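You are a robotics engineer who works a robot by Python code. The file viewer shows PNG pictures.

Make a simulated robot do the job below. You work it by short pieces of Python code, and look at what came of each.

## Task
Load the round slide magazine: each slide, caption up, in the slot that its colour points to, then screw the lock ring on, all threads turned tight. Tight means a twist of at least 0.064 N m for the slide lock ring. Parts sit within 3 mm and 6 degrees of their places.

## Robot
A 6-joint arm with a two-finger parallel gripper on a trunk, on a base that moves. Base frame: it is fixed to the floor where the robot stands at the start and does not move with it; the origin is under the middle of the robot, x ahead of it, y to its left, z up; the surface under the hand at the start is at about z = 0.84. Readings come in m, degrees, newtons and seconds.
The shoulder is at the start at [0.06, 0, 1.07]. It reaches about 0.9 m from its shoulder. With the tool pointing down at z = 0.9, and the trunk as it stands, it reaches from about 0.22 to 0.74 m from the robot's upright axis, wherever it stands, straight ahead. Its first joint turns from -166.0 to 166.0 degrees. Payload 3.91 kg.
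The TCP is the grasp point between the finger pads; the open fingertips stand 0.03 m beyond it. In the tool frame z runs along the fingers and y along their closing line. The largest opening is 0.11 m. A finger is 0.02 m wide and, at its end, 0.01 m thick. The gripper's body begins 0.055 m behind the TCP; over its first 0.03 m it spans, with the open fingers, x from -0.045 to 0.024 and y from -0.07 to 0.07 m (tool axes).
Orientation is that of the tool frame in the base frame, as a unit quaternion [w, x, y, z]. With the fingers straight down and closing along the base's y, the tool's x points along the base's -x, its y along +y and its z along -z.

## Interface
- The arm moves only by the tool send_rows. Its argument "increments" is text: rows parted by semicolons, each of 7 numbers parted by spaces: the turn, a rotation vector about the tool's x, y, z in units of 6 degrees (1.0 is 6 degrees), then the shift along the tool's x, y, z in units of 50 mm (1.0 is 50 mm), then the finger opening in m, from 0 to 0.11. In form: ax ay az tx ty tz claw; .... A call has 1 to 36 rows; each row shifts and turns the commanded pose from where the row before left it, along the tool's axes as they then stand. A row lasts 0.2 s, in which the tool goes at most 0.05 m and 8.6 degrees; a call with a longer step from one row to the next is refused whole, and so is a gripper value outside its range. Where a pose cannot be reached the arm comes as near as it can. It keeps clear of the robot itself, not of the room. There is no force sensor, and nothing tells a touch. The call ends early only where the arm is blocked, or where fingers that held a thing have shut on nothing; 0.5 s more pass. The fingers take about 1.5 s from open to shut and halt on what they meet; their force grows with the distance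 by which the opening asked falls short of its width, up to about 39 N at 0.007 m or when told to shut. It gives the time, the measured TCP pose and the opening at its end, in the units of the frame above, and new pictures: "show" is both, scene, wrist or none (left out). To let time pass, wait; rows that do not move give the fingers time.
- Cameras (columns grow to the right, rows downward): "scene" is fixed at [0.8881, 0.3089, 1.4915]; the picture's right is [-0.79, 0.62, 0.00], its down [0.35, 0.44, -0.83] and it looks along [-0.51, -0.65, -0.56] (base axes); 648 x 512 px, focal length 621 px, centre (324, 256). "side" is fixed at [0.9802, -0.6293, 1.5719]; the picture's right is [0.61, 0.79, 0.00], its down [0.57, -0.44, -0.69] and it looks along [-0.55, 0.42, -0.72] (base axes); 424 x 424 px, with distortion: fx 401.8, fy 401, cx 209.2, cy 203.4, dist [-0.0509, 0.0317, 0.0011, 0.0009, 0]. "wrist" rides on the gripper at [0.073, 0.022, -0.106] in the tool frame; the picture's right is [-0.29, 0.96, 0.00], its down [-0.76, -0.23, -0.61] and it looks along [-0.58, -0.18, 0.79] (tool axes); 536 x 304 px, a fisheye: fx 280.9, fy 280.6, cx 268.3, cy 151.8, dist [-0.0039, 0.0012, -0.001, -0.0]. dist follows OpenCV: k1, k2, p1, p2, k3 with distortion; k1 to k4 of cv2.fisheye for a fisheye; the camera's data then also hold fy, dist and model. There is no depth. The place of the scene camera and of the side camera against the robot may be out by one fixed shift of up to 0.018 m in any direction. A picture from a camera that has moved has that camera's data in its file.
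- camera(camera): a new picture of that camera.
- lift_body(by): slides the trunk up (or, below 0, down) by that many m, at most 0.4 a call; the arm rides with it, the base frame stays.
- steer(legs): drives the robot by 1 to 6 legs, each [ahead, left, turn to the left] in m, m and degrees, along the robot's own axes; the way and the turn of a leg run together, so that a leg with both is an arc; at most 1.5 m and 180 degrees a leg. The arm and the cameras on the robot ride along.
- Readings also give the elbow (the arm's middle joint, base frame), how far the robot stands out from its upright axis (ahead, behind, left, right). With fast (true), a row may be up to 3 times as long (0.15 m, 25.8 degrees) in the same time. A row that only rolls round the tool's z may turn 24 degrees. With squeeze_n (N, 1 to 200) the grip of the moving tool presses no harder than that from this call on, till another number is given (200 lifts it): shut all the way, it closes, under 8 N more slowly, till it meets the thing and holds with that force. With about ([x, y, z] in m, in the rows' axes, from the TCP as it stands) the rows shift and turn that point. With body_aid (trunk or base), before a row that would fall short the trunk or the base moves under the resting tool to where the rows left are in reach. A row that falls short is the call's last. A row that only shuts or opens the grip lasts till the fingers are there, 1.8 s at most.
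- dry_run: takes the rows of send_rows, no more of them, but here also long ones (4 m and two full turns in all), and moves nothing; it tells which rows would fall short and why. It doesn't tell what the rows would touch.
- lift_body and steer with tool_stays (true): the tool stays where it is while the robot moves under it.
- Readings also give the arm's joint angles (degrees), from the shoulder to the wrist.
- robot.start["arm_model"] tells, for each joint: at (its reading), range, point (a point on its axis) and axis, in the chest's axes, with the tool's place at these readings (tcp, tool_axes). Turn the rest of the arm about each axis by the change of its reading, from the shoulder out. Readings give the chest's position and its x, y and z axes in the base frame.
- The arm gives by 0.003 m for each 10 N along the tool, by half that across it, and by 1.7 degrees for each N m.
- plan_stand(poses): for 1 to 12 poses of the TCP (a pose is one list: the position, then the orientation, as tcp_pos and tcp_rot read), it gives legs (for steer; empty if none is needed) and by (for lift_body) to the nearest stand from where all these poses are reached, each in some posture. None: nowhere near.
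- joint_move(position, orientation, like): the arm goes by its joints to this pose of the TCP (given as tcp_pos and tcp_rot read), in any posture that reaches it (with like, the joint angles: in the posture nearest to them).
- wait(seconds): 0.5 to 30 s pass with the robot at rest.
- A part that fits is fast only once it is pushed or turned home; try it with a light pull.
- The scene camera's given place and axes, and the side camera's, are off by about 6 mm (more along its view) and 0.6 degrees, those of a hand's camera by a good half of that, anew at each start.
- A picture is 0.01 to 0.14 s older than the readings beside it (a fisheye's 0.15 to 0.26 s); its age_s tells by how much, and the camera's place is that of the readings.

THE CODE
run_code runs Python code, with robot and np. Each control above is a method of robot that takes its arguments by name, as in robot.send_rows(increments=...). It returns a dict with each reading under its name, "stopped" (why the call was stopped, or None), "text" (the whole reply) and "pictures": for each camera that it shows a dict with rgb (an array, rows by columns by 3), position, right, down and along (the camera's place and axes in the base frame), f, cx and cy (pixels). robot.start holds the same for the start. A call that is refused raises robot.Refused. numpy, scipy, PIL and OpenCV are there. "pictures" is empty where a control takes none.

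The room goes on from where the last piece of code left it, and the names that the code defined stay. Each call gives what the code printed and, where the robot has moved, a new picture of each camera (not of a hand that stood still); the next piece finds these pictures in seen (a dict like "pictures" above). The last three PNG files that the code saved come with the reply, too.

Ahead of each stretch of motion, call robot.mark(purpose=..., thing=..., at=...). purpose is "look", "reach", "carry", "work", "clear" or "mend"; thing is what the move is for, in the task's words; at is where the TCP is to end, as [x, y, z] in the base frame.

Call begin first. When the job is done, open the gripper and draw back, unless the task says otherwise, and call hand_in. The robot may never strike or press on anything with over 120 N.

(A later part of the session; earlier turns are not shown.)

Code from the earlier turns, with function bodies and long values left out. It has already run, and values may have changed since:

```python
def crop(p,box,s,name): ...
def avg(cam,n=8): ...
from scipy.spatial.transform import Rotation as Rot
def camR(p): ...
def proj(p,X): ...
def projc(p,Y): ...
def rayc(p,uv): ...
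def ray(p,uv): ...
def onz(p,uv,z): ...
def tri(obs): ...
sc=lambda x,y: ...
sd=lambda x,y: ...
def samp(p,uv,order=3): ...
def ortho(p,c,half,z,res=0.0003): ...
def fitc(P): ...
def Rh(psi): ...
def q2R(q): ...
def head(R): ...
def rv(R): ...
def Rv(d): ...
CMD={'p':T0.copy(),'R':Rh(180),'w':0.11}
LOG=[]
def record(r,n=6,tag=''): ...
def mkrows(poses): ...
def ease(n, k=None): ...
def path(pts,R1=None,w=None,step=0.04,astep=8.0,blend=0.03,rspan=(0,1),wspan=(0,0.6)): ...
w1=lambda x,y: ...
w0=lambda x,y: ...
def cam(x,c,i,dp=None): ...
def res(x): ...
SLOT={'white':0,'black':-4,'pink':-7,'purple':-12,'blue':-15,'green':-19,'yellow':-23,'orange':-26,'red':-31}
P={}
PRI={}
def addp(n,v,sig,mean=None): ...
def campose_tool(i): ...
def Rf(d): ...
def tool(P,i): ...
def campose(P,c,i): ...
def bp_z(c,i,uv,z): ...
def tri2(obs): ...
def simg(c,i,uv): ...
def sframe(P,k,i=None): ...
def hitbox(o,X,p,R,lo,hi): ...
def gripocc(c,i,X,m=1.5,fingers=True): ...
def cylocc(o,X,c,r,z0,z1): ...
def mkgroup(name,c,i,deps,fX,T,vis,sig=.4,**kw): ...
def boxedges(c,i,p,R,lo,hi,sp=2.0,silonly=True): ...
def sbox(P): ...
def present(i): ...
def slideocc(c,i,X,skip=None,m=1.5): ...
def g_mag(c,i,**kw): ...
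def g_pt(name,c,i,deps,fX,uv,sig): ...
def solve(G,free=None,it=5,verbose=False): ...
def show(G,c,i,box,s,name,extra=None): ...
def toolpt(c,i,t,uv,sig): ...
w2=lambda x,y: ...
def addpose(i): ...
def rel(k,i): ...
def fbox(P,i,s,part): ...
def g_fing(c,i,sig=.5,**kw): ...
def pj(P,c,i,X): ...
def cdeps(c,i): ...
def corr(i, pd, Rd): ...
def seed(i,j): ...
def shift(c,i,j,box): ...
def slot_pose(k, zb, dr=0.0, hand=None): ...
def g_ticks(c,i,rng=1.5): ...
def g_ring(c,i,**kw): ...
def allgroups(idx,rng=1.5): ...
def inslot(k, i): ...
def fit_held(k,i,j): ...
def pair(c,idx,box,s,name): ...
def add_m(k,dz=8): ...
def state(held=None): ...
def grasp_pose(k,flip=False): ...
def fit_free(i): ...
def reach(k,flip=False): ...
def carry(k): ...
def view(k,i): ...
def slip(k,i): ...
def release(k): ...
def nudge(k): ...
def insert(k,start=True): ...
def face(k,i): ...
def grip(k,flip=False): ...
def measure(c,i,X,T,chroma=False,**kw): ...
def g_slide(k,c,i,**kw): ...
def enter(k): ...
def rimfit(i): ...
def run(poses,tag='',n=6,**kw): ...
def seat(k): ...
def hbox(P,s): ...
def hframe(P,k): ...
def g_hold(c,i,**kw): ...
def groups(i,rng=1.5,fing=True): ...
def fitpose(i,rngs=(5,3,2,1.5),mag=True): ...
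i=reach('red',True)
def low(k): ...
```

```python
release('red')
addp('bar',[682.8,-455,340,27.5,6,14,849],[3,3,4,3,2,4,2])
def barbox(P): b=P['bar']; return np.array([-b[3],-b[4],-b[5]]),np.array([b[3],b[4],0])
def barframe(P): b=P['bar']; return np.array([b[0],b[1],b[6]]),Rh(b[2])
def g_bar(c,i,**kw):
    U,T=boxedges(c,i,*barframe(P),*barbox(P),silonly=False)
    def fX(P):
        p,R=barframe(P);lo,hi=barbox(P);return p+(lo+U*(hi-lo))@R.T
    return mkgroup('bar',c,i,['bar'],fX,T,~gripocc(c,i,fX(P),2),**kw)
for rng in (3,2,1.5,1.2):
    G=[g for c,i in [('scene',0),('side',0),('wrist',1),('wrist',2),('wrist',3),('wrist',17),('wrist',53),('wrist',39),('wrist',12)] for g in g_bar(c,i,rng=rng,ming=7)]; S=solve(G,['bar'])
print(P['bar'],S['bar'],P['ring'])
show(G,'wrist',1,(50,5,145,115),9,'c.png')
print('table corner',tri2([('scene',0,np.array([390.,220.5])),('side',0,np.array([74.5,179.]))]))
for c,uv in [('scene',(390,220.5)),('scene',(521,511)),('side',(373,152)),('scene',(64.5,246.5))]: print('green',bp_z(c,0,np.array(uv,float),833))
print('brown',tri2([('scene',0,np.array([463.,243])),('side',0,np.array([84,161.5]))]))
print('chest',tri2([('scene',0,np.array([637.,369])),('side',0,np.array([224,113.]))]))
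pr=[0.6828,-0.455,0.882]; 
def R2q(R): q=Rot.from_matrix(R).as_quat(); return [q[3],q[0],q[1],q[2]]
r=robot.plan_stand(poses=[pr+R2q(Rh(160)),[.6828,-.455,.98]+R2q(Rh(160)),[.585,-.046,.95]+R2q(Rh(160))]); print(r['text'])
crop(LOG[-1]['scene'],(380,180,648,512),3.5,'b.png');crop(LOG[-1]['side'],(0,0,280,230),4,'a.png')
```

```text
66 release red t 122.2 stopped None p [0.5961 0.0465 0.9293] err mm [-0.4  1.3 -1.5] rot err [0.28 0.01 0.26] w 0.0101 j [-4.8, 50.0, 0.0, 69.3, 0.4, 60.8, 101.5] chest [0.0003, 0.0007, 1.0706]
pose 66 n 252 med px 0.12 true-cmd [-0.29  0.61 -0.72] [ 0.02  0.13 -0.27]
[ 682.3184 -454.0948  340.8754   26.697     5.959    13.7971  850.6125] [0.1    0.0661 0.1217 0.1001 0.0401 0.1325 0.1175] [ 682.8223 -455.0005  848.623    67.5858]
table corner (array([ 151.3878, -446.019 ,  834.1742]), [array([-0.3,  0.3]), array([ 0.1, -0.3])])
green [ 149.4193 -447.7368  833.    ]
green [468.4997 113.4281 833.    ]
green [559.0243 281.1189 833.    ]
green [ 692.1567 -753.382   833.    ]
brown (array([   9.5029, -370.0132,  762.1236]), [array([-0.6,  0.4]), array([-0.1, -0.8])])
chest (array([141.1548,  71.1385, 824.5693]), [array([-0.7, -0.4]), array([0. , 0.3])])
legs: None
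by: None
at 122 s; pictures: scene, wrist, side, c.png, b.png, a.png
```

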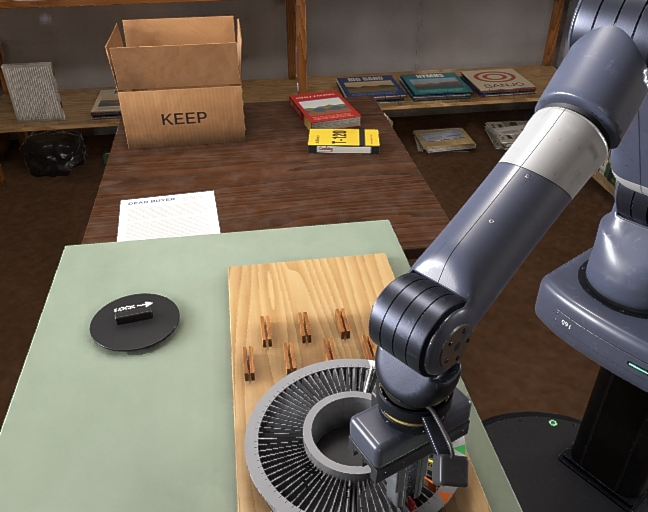

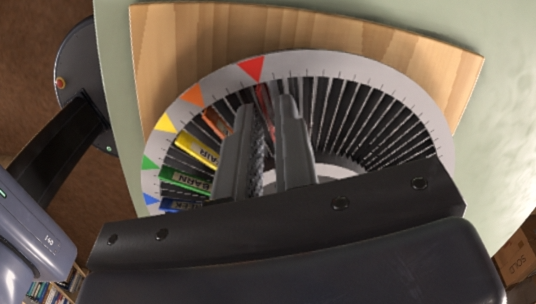

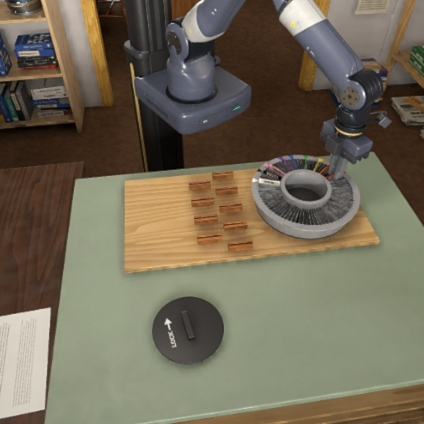

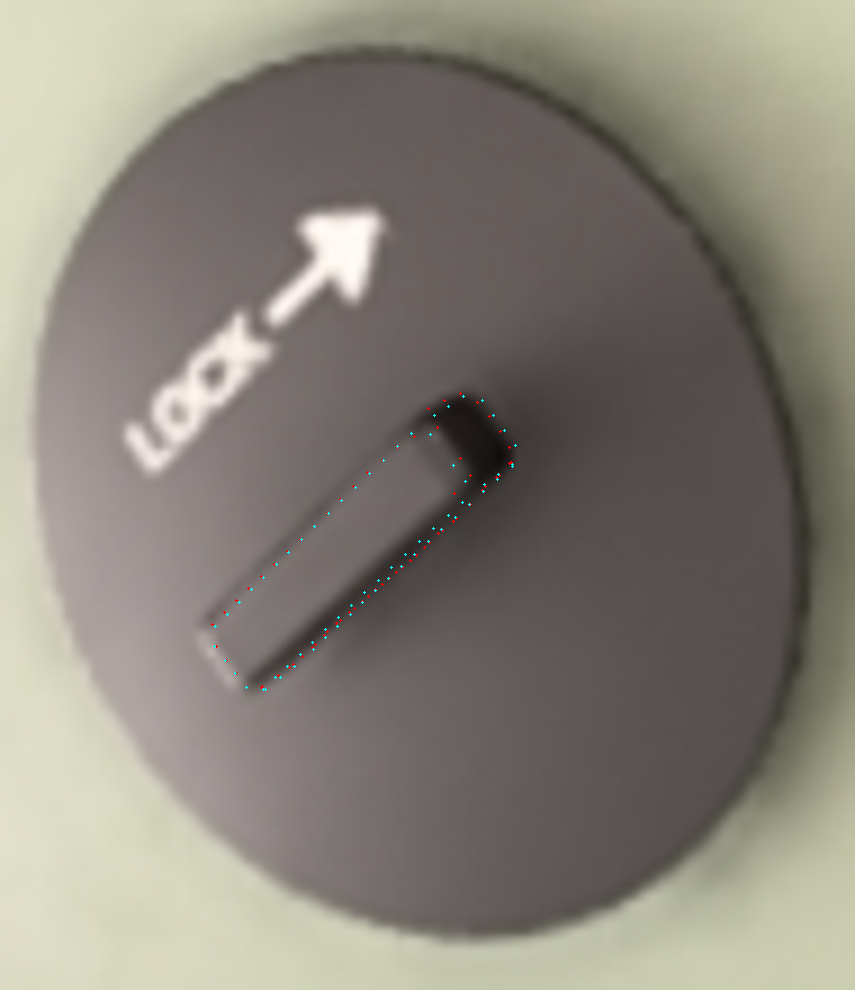

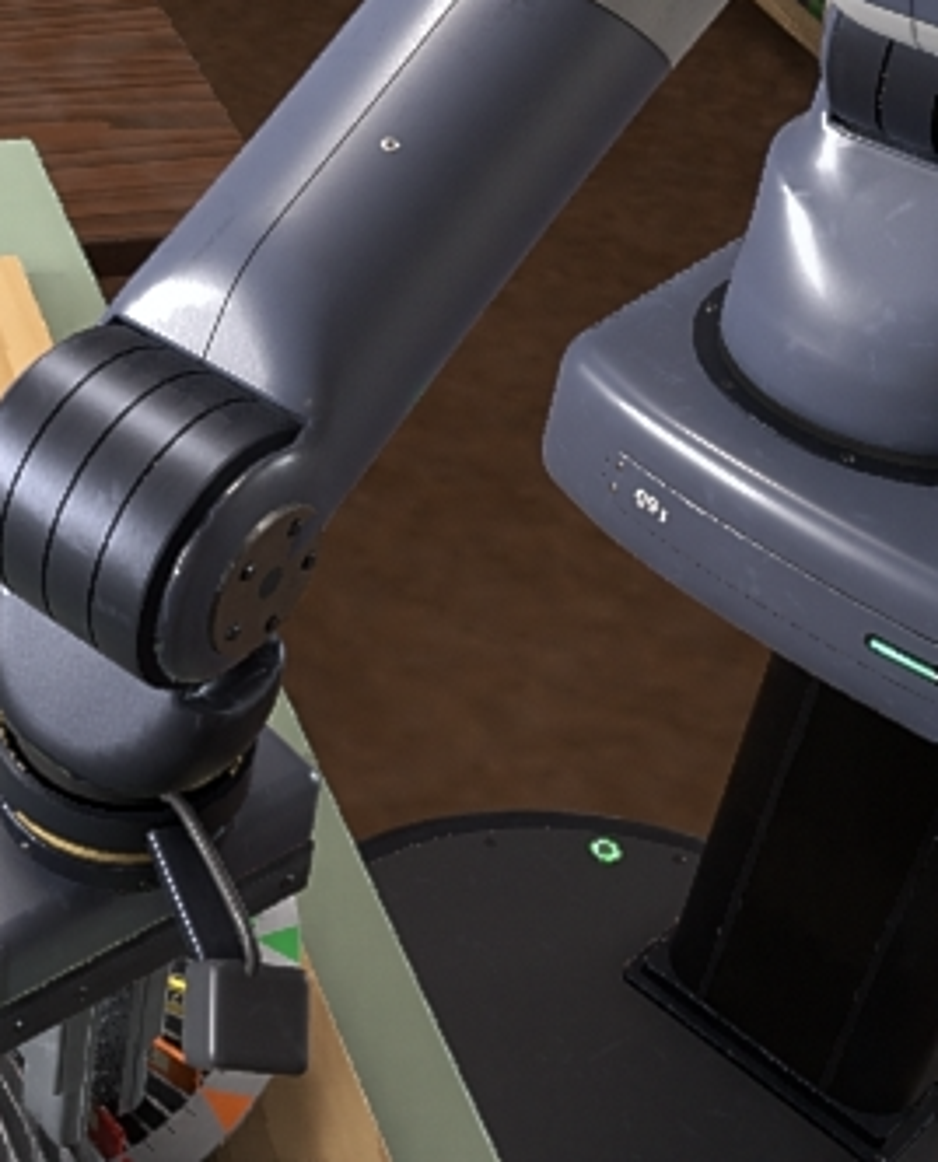

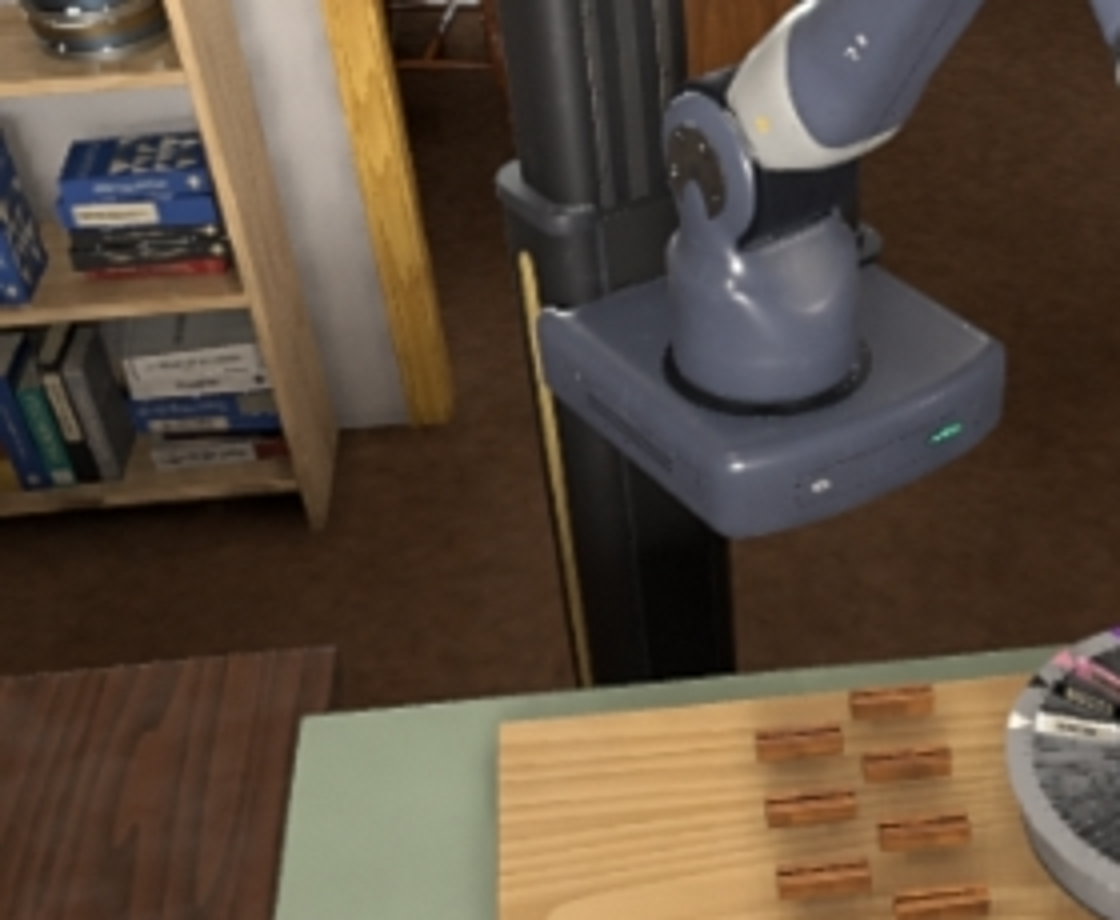

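```python
RC=np.array([682.6,-454.7,850.6]); psi_b=P['bar'][2]-180
def ring_grasp(al):
    d=-Rh(psi_b)[:,0]; R=Rh(psi_b)@Rv([0,-al,0]); F=RC+4*d+[0,0,2+10*np.sin(np.radians(al))]
    return F-30*R[:,2],R
for al in (22,25,27,30):
    pg,Rg=ring_grasp(al); W=pg-205*Rg[:,2]-[60,0,1070]; p0=CMD['p']
    ps=path([[p0[0],p0[1],.975],pg/1e3+[-.02,.04,.085],pg/1e3+[0,0,.035]],Rg,0.034,step=.032,blend=.03,rspan=(.08,.8),wspan=(.2,.6))
    print(al,pg.round(1),Rg[:,2].round(2),np.linalg.norm(W).round(),max(np.linalg.norm(p*1e3-205*R[:,2]-[60,0,1070]) for p,R,w in ps).round(),len(ps),robot.dry_run(increments=mkrows(ps+[(pg/1e3,Rg,.034)])[0])['text'])
crop(LOG[0]['wrist'],(190,0,536,130),4,'a.png')
```

```text
22 [ 675.8 -452.3  884.2] [ 0.35 -0.12 -0.93] 691.0 692.0 21 every row is in reach
25 [ 674.4 -451.9  884. ] [ 0.4  -0.14 -0.91] 680.0 681.0 21 every row is in reach
27 [ 673.5 -451.5  883.9] [ 0.43 -0.15 -0.89] 673.0 674.0 21 every row is in reach
30 [ 672.2 -451.1  883.6] [ 0.47 -0.16 -0.87] 663.0 664.0 21 every row is in reach
at 122 s; pictures: scene, wrist, side, a.png
```

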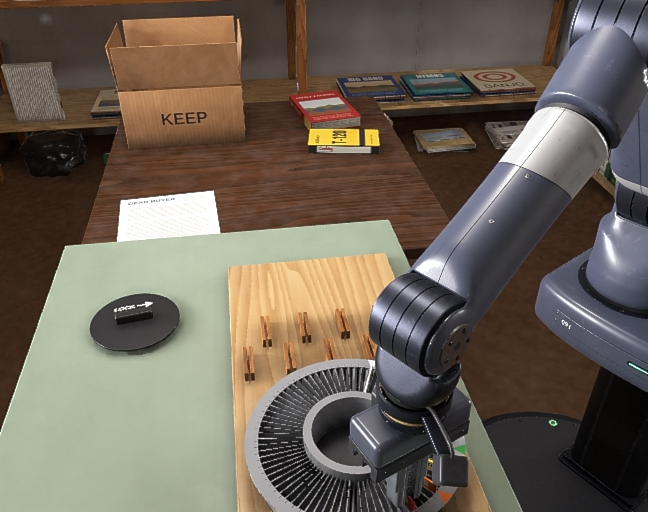

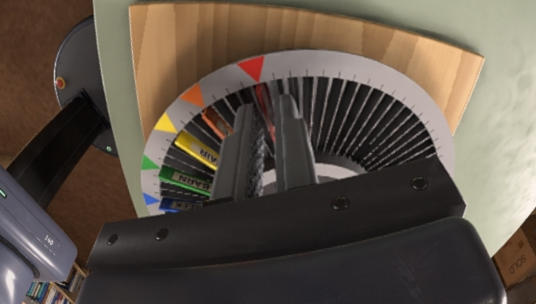

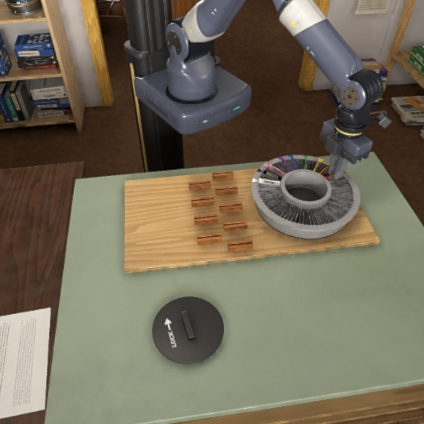

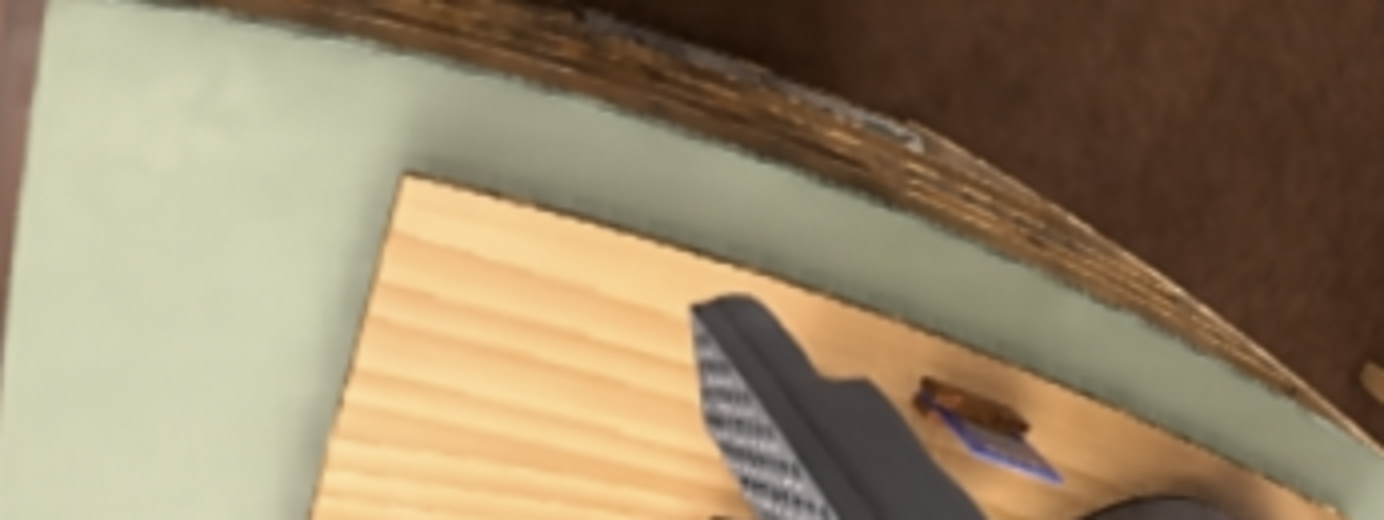

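```python
pg,Rg=ring_grasp(25); p0=CMD['p']
ps=path([[p0[0],p0[1],.978],pg/1e3+[-.015,.03,.085],(pg-[0,.7,0])/1e3+[0,0,.022]],Rg,0.034,step=.032,blend=.03,rspan=(.08,.8),wspan=(.2,.6))
robot.mark(purpose='reach',thing='lock ring',at=(pg/1e3).tolist())
e=run(ps+[ps[-1]],'pre ring'); e['present']=state(); i=len(LOG)-1; addpose(i)
P['T%d'%i]=np.r_[e['cp']*1e3+[0,.7,-1]-e['bp'],0,0,0]
for rng in (4,3,2,1.5):
    G=g_ring('wrist',i,rng=rng+1)+g_bar('wrist',i,rng=rng)+g_fing('scene',i,rng=min(rng,2.5))+g_fing('side',i,rng=min(rng,2)); S=solve(G,['T%d'%i,'W%d'%i])
p,R=tool(P,i); print((p-e['cp']*1e3).round(2),rv(R@e['cR'].T).round(2),S)
show(G,'wrist',i,(120,0,420,200),4.5,'c.png');show(G,'scene',i,(80,240,220,360),8,'b.png');crop(e['scene'],(335,350,480,512),7,'a.png')
```

```text
67 pre ring t 127.3 stopped None p [ 0.6742 -0.451   0.9046] err mm [-0.2  1.6 -1.4] rot err [ 0.11 -0.21  0.08] w 0.0327 j [38.4, 78.6, 0.0, 20.1, 9.5, 57.7, -22.7] chest [0.001, 0.0, 1.0698]
[ 1.03  2.06 -2.42] [0.12 0.2  0.35] {'T67': array([0.1129, 0.0804, 0.0992, 0.077 , 0.1107, 0.1021]), 'W67': array([0.2359])}
at 127 s; pictures: scene, wrist, side, c.png, b.png, a.png
```

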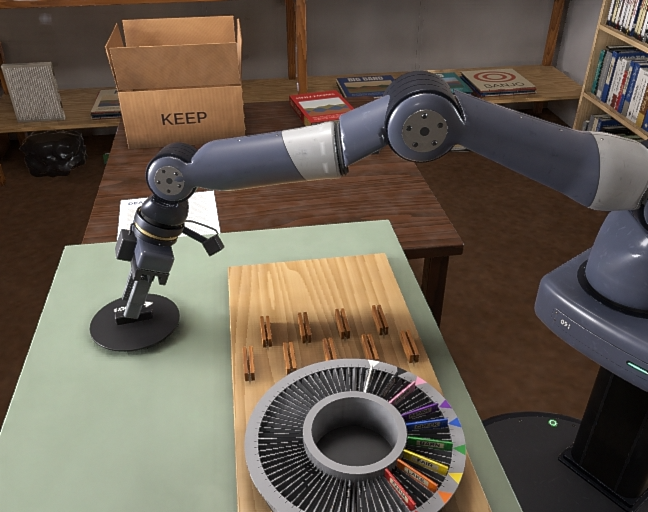

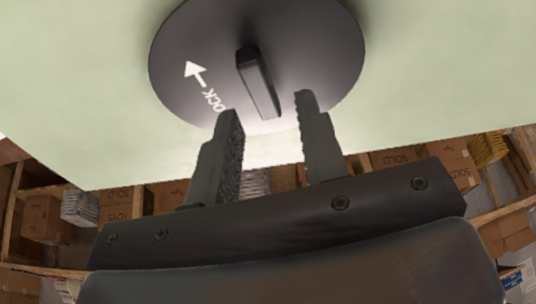

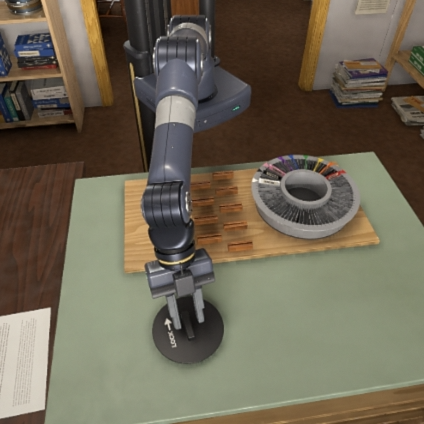

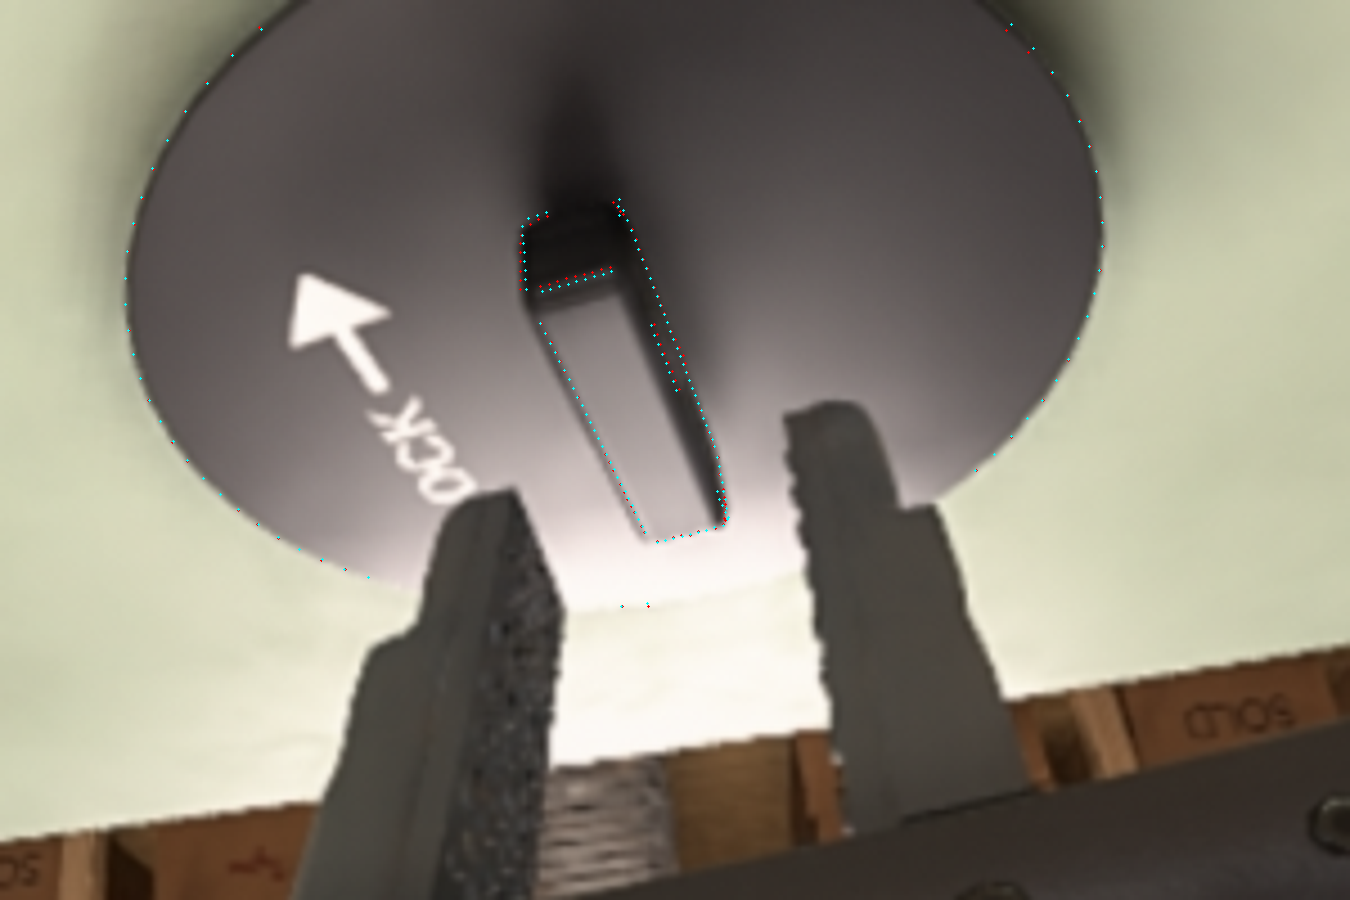

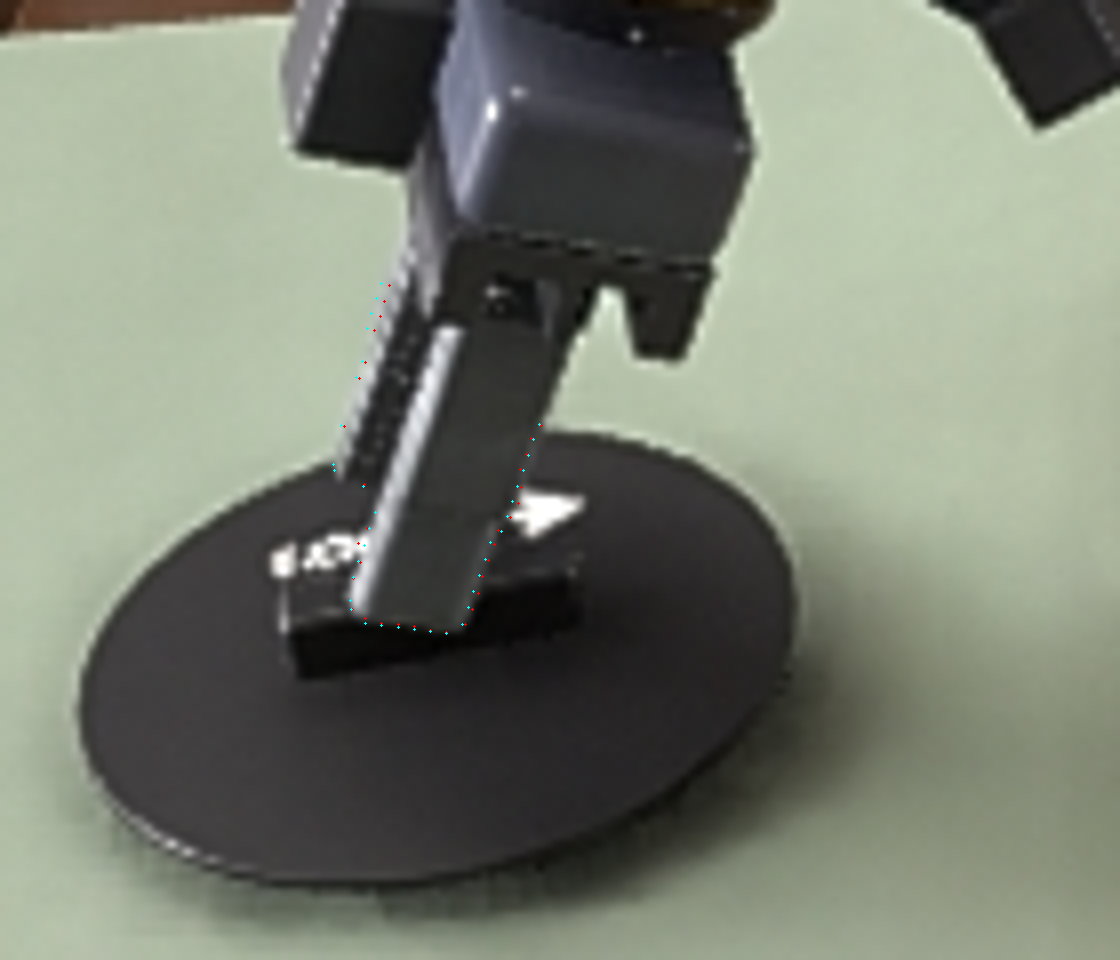

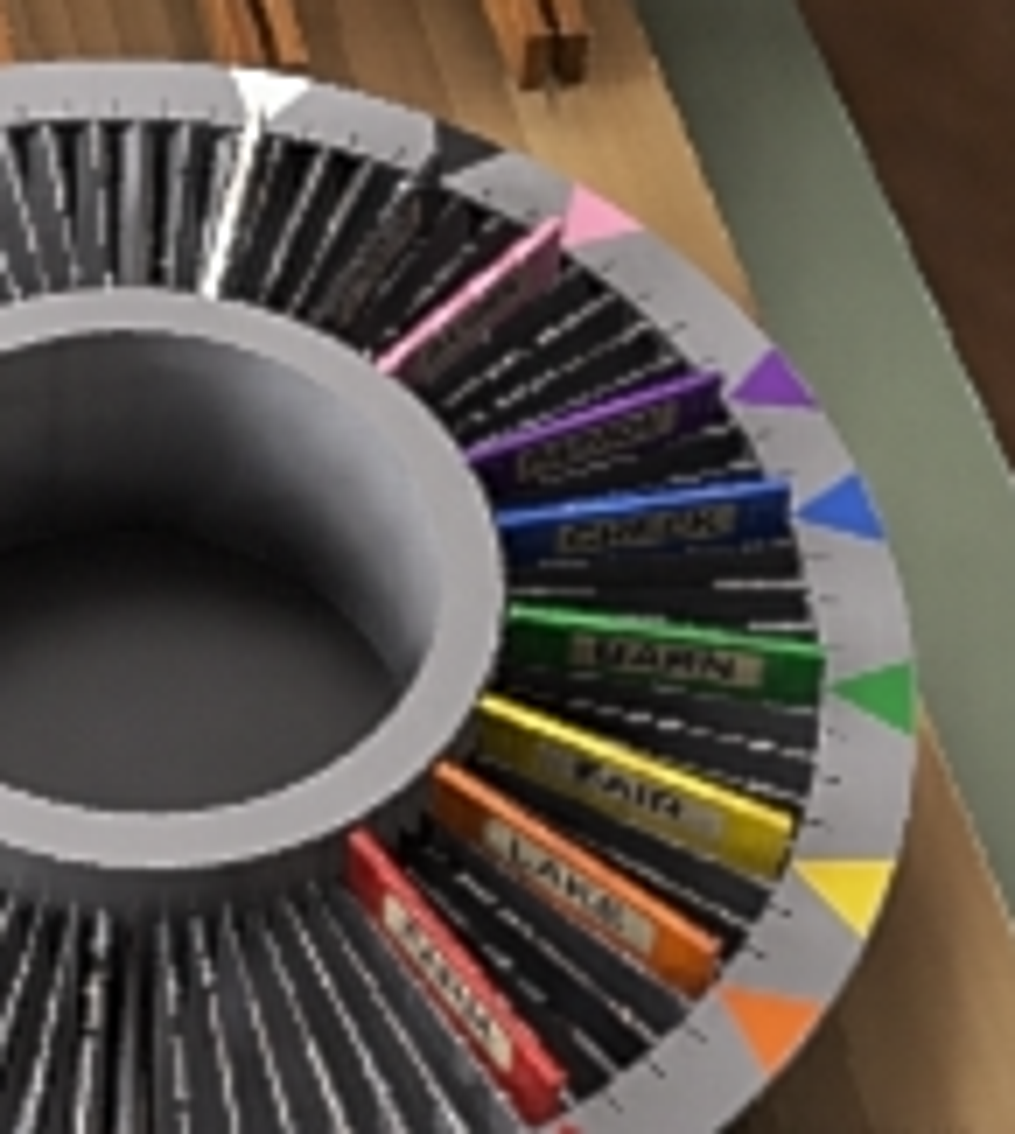

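```python
def g_mslide(k,c,i,rng):
    out=[]
    for g in g_slide('m_'+k,c,i,rng=rng,ming=10):
        X=g['fX'](P)[g['idx']]; keep=X[:,2]>P['mag'][2]+1
        g['fn']=lambda P,f=g['fn'],keep=keep:f(P)*keep; out.append(g)
    return out
def check_slides(views):
    for k in SLOT:
        PRI['m_'+k][1][:]=[1.5,1.5,4,1,.3,1.]
        for rng in (2,1.5):
            G=[g for c,i in views if 'm_'+k in present(i) for g in g_mslide(k,c,i,rng)]; solve(G,['m_'+k],it=3)
        psi=P['mag'][3]+4.5*SLOT[k]; v=P['m_'+k]
        print(k,'rad,side,top over rim',(Rh(psi).T@(v[:3]-P['mag'][:3])*[1,1,-1]-[85.5,0,0]).round(1),'yaw,pitch',round(v[3]-psi,1),round(v[5],1))
check_slides([('scene',67),('side',67)]+[('wrist',q) for q in (13,16,20,24,28,31,35,38,42,45,49,52,53,56,59,62,66)])
# ring model: frame at the disc's top centre, x along the arrow, z down
addp('rp',[682.6,-454.7,850.6,0,0,0],[3,3,3,.02,.02,3]); RR0={'rp':Rh(psi_b)}
addp('rd',[67.6,3.5,26.7,6,13.8],[1,1.5,1,1,1])
A3=np.array([bp_z('wrist',67,np.array([120+u/4.5-.5,v/4.5-.5]),850.6) for u,v in [(301,272),(393,313),(288,351)]])
addp('ra',((A3-P['rp'][:3])@Rh(psi_b))[:,:2].ravel(),2); print(P['ra'])
def rframe(P,n,i):
    v=P[n]
    if n.startswith('rh'):
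        p,R=tool(P,i); return p+R@v[:3],R@RR0[n]@Rf(v[3:])
    return v[:3],RR0[n]@Rf(v[3:])
def g_rm(n,c,i,rng=1.5,bar=True,sig=.4):
    p,R=rframe(P,n,i); o,_=campose(P,c,i); deps=[n,'rd']+(['T%d'%i] if n.startswith('rh') else []); G=[]; m={'wrist':2.,'scene':3.,'side':5.}[c]
    def W(f):
        def fX(P):
            p,R=rframe(P,n,i); return p+f(P)@R.T
        return fX
    bb=lambda P:(np.array([-P['rd'][2],-P['rd'][3],-P['rd'][4]]),np.array([P['rd'][2],P['rd'][3],0]))
    a=np.radians(np.arange(0,360,3.)); u=np.c_[np.cos(a),np.sin(a),0*a]; T=np.c_[-np.sin(a),np.cos(a),0*a]@R.T
    near=((((o-p)@R-u*P['rd'][0])*u).sum(1)>0)*1.
    fX=W(lambda P:u*P['rd'][0]+np.outer(near,[0,0,P['rd'][1]]))
    G+=mkgroup('disc',c,i,deps,fX,T,~gripocc(c,i,fX(P),m),rng=rng,sig=sig,ming=8)
    K=[(q,t) for q,ts in [(0,np.linspace(.2,.8,6)),(1,[.15,.25,.75,.85]),(2,np.linspace(.2,.8,6))] for t in ts]; q=np.array([k[0] for k in K]); t=np.array([k[1] for k in K])[:,None]
    def fa(P,dt=0):
        A=np.c_[P['ra'].reshape(3,2),np.zeros(3)]; return A[q]*(1-t-dt)+A[(q+1)%3]*(t+dt)
    fX=W(fa); X=fX(P); lo,hi=bb(P)
    G+=mkgroup('arrow',c,i,deps+['ra'],fX,(fa(P,.07)-fa(P))@R.T,~gripocc(c,i,X,m)&~hitbox(o,X,p,R,lo-1,hi+1),rng=rng,sig=sig*(1 if c=='wrist' else 2),ming=15)
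    if bar:
        U,T=boxedges(c,i,p,R,lo,hi,sp=4); fX=W(lambda P:bb(P)[0]+U*(bb(P)[1]-bb(P)[0]))
        G+=mkgroup('bar',c,i,deps,fX,T,~gripocc(c,i,fX(P),m),rng=rng,sig=sig*1.5,ming=7)
    return G
for rng in (2.5,2,1.5):
    G=[g for c,i in [('scene',0),('side',0)]+[('wrist',q) for q in (1,2,3,17,39,53,12,20,67)] for g in g_rm('rp',c,i,rng)]+g_fing('scene',67)+g_fing('side',67)
    S=solve(G,['rp','rd','ra','T67','W67'])
print(P['rp'],P['rd'],P['ra']); p,R=tool(P,67); print((p-e['cp']*1e3).round(2),rv(R@e['cR'].T).round(2))
show(G,'wrist',67,(120,0,420,200),4.5,'c.png');show(G,'scene',0,(70,270,200,370),8,'b.png')
```

```text
white rad,side,top over rim [0.1 0.2 8.6] yaw,pitch 0.2 -0.3
black rad,side,top over rim [ 0.4 -0.2  8.5] yaw,pitch -0.1 0.1
pink rad,side,top over rim [-0.2  0.2  8.6] yaw,pitch 0.3 -0.4
purple rad,side,top over rim [0.  0.  8.5] yaw,pitch -0.2 0.5
blue rad,side,top over rim [ 0.8 -0.1  8.5] yaw,pitch -0.3 0.9
green rad,side,top over rim [ 0.7 -0.4  8.5] yaw,pitch -0.2 0.1
yellow rad,side,top over rim [ 0.3 -0.3  8.8] yaw,pitch 0.1 -0.3
orange rad,side,top over rim [0.2 0.3 8.9] yaw,pitch -0.1 0.0
red rad,side,top over rim [ 0.5 -0.2  9.1] yaw,pitch -0.0 -0.1
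[ 30.5866 -33.7258  19.067  -26.1758  18.6692 -41.8472]
[ 682.8912 -454.9399  848.6462   -0.0225    0.0039    0.5465] [67.5473 -0.3832 25.412   6.411  15.7504] [ 30.2348 -34.0413  17.6286 -25.9001  17.4662 -42.4585]
[ 0.53  2.41 -2.74] [-0.04 -0.27 -0.2 ]
at 127 s; pictures: c.png, b.png
```

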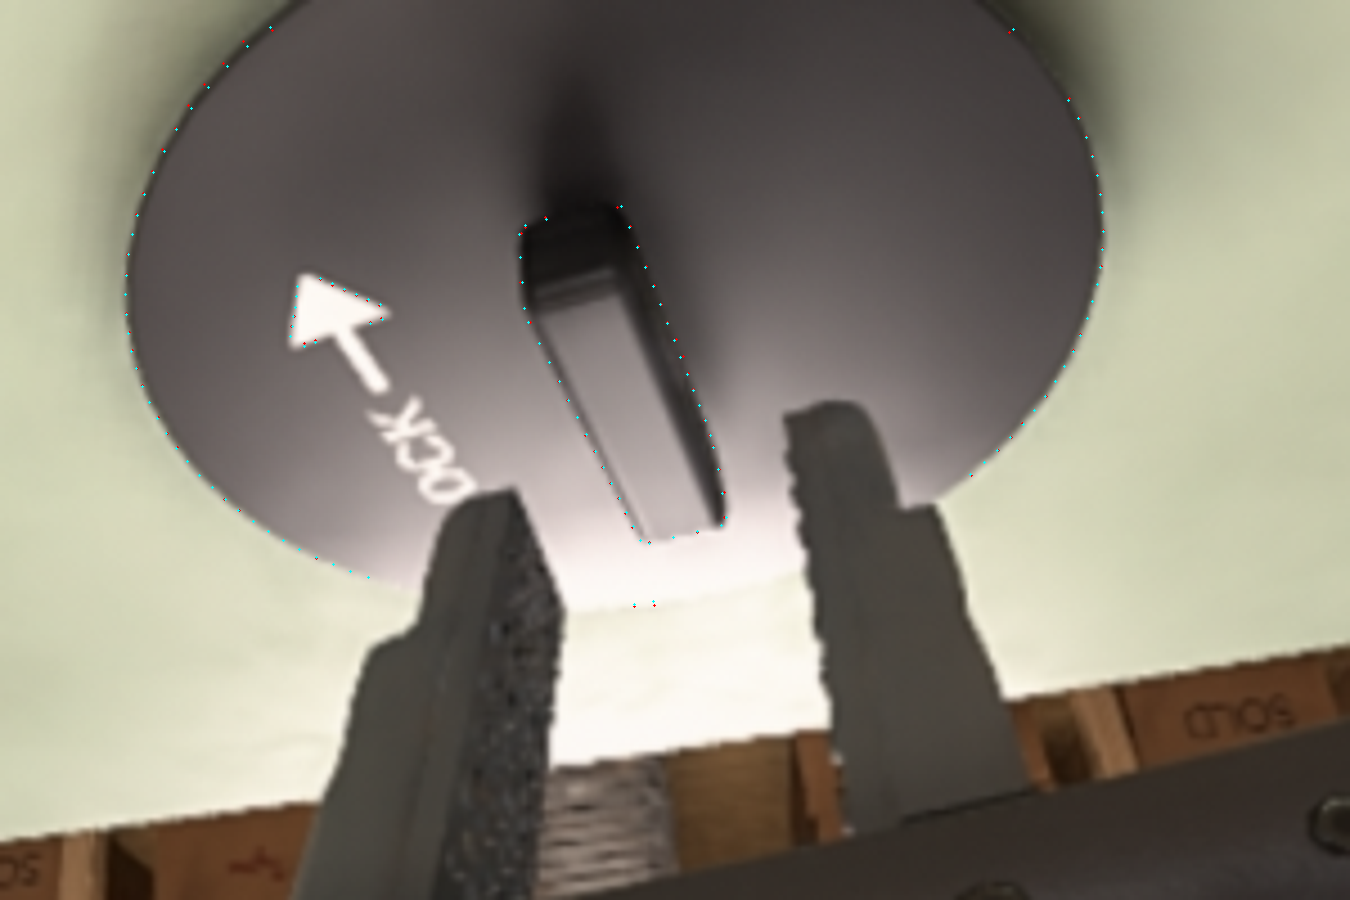

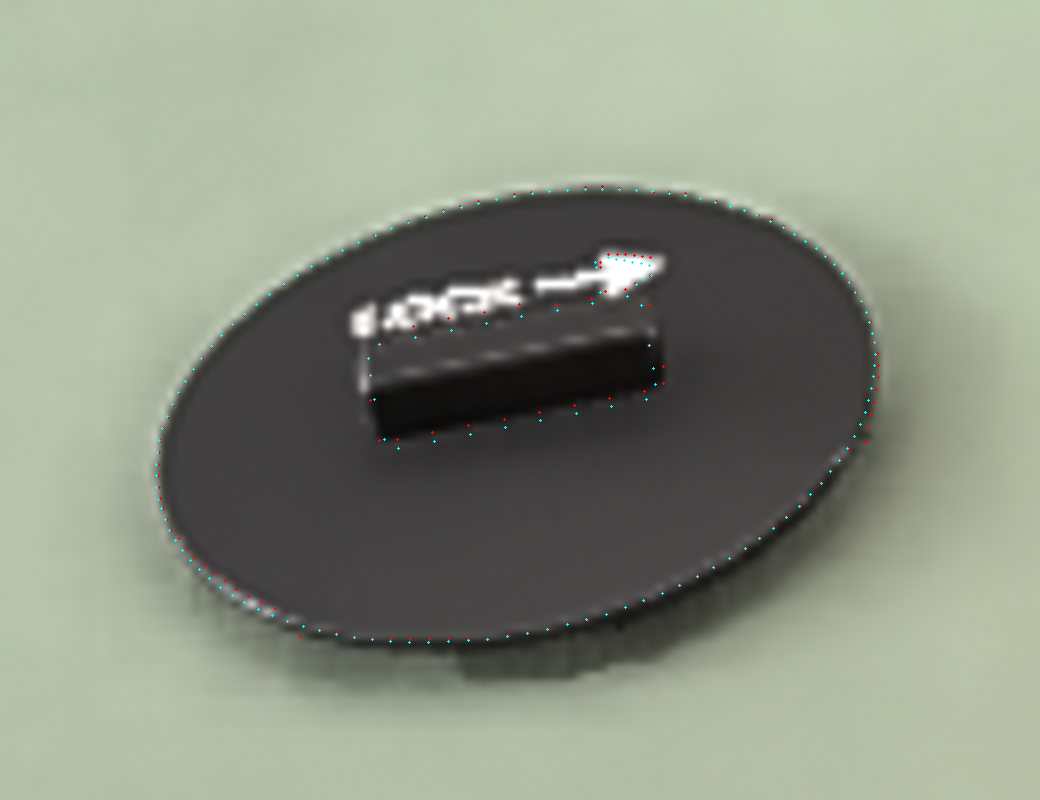

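```python
addp('rz',[2.0],1.)
import inspect
def g_rm(n,c,i,rng=1.5,bar=True,sig=.4):
    p,R=rframe(P,n,i); o,_=campose(P,c,i); deps=[n,'rd','rz']+(['T%d'%i] if n.startswith('rh') else []); G=[]; m={'wrist':2.,'scene':3.,'side':5.}[c]
    def W(f):
        def fX(P):
            p,R=rframe(P,n,i); return p+f(P)@R.T
        return fX
    bb=lambda P:(np.array([-P['rd'][2],-P['rd'][3],-P['rd'][4]]),np.array([P['rd'][2],P['rd'][3],-P['rz'][0]]))
    a=np.radians(np.arange(0,360,3.)); u=np.c_[np.cos(a),np.sin(a),0*a]; T=np.c_[-np.sin(a),np.cos(a),0*a]@R.T
    near=((((o-p)@R-u*P['rd'][0])*u).sum(1)>0)*1.
    fX=W(lambda P:u*P['rd'][0]+np.outer(near,[0,0,P['rd'][1]]))
    G+=mkgroup('disc',c,i,deps,fX,T,~gripocc(c,i,fX(P),m),rng=rng,sig=sig,ming=8)
    K=[(q,t) for q,ts in [(0,np.linspace(.2,.8,6)),(1,[.15,.25,.75,.85]),(2,np.linspace(.2,.8,6))] for t in ts]; q=np.array([k[0] for k in K]); t=np.array([k[1] for k in K])[:,None]
    def fa(P,dt=0):
        A=np.c_[P['ra'].reshape(3,2),np.zeros(3)-P['rz'][0]]; return A[q]*(1-t-dt)+A[(q+1)%3]*(t+dt)
    fX=W(fa); X=fX(P); lo,hi=bb(P)
    G+=mkgroup('arrow',c,i,deps+['ra'],fX,(fa(P,.07)-fa(P))@R.T,~gripocc(c,i,X,m)&~hitbox(o,X,p,R,lo-1,hi+1),rng=rng,sig=sig*(1 if c=='wrist' else 2),ming=15)
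    if bar:
        U,T=boxedges(c,i,p,R,lo,hi,sp=4); fX=W(lambda P:bb(P)[0]+U*(bb(P)[1]-bb(P)[0]))
        G+=mkgroup('bar',c,i,deps,fX,T,~gripocc(c,i,fX(P),m),rng=rng,sig=sig*1.5,ming=7)
    return G
for rng in (2.5,2,1.5):
    G=[g for c,i in [('scene',0),('side',0)]+[('wrist',q) for q in (1,2,3,17,39,53,12,20,67)] for g in g_rm('rp',c,i,rng)]+g_fing('scene',67)+g_fing('side',67)
    S=solve(G,['rp','rd','ra','rz','T67','W67'])
print(P['rp'],P['rd'],P['ra'],P['rz']); p,R=tool(P,67); print((p-LOG[67]['cp']*1e3).round(2),rv(R@LOG[67]['cR'].T).round(2))
RC=P['rp'][:3]+[0,0,P['rz'][0]]; pg,Rg=ring_grasp(25)
pc,_=corr(67,pg,Rg); print(pg,pc)
robot.mark(purpose='reach',thing='lock ring',at=pc.tolist())
e=run(path([pc],None,0.026,step=.008),'at ring'); e['present']=state(); i=len(LOG)-1; seed(i,67)
for rng in (3,2,1.5):
    G=g_rm('rp','wrist',i,rng)+g_fing('scene',i,rng=min(rng,2))+g_fing('side',i,rng=min(rng,2)); S=solve(G,['T%d'%i,'W%d'%i])
p,R=tool(P,i); print('off in tool',(R.T@(p-pg)).round(2),'low corner over disc',(p+R@[10,0,30])[2]-RC[2],rv(R.T@rframe(P,'rp',i)[1]))
show(G,'wrist',i,(120,0,420,200),4.5,'c.png');show(G,'scene',i,(80,240,220,360),8,'b.png')
```

```text
[ 682.931  -454.9733  848.4013   -0.0213   -0.0069    0.8262] [67.6569 -0.7211 26.0061  6.5553 15.4649] [ 31.1571 -33.7388  18.4652 -25.4104  18.3329 -42.025 ] [1.358]
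[ 0.44  2.4  -2.75] [ 0.   -0.22 -0.21]
[ 674.7314 -452.13    883.1747] [ 0.6743 -0.4545  0.8859]
68 at ring t 128.5 stopped None p [ 0.6742 -0.4524  0.8831] err mm [-0.1  2.1 -2.8] rot err [0.05 0.17 0.08] w 0.0257 j [38.5, 80.5, 0.0, 19.7, 9.7, 56.5, -23.0] chest [0.001, 0.0, 1.0698]
off in tool [-0.14  0.88 -1.76] low corner over disc 3.6556405272821166 [ 0.1292 25.0295  0.6588]
at 129 s; pictures: scene, wrist, side, c.png, b.png
```

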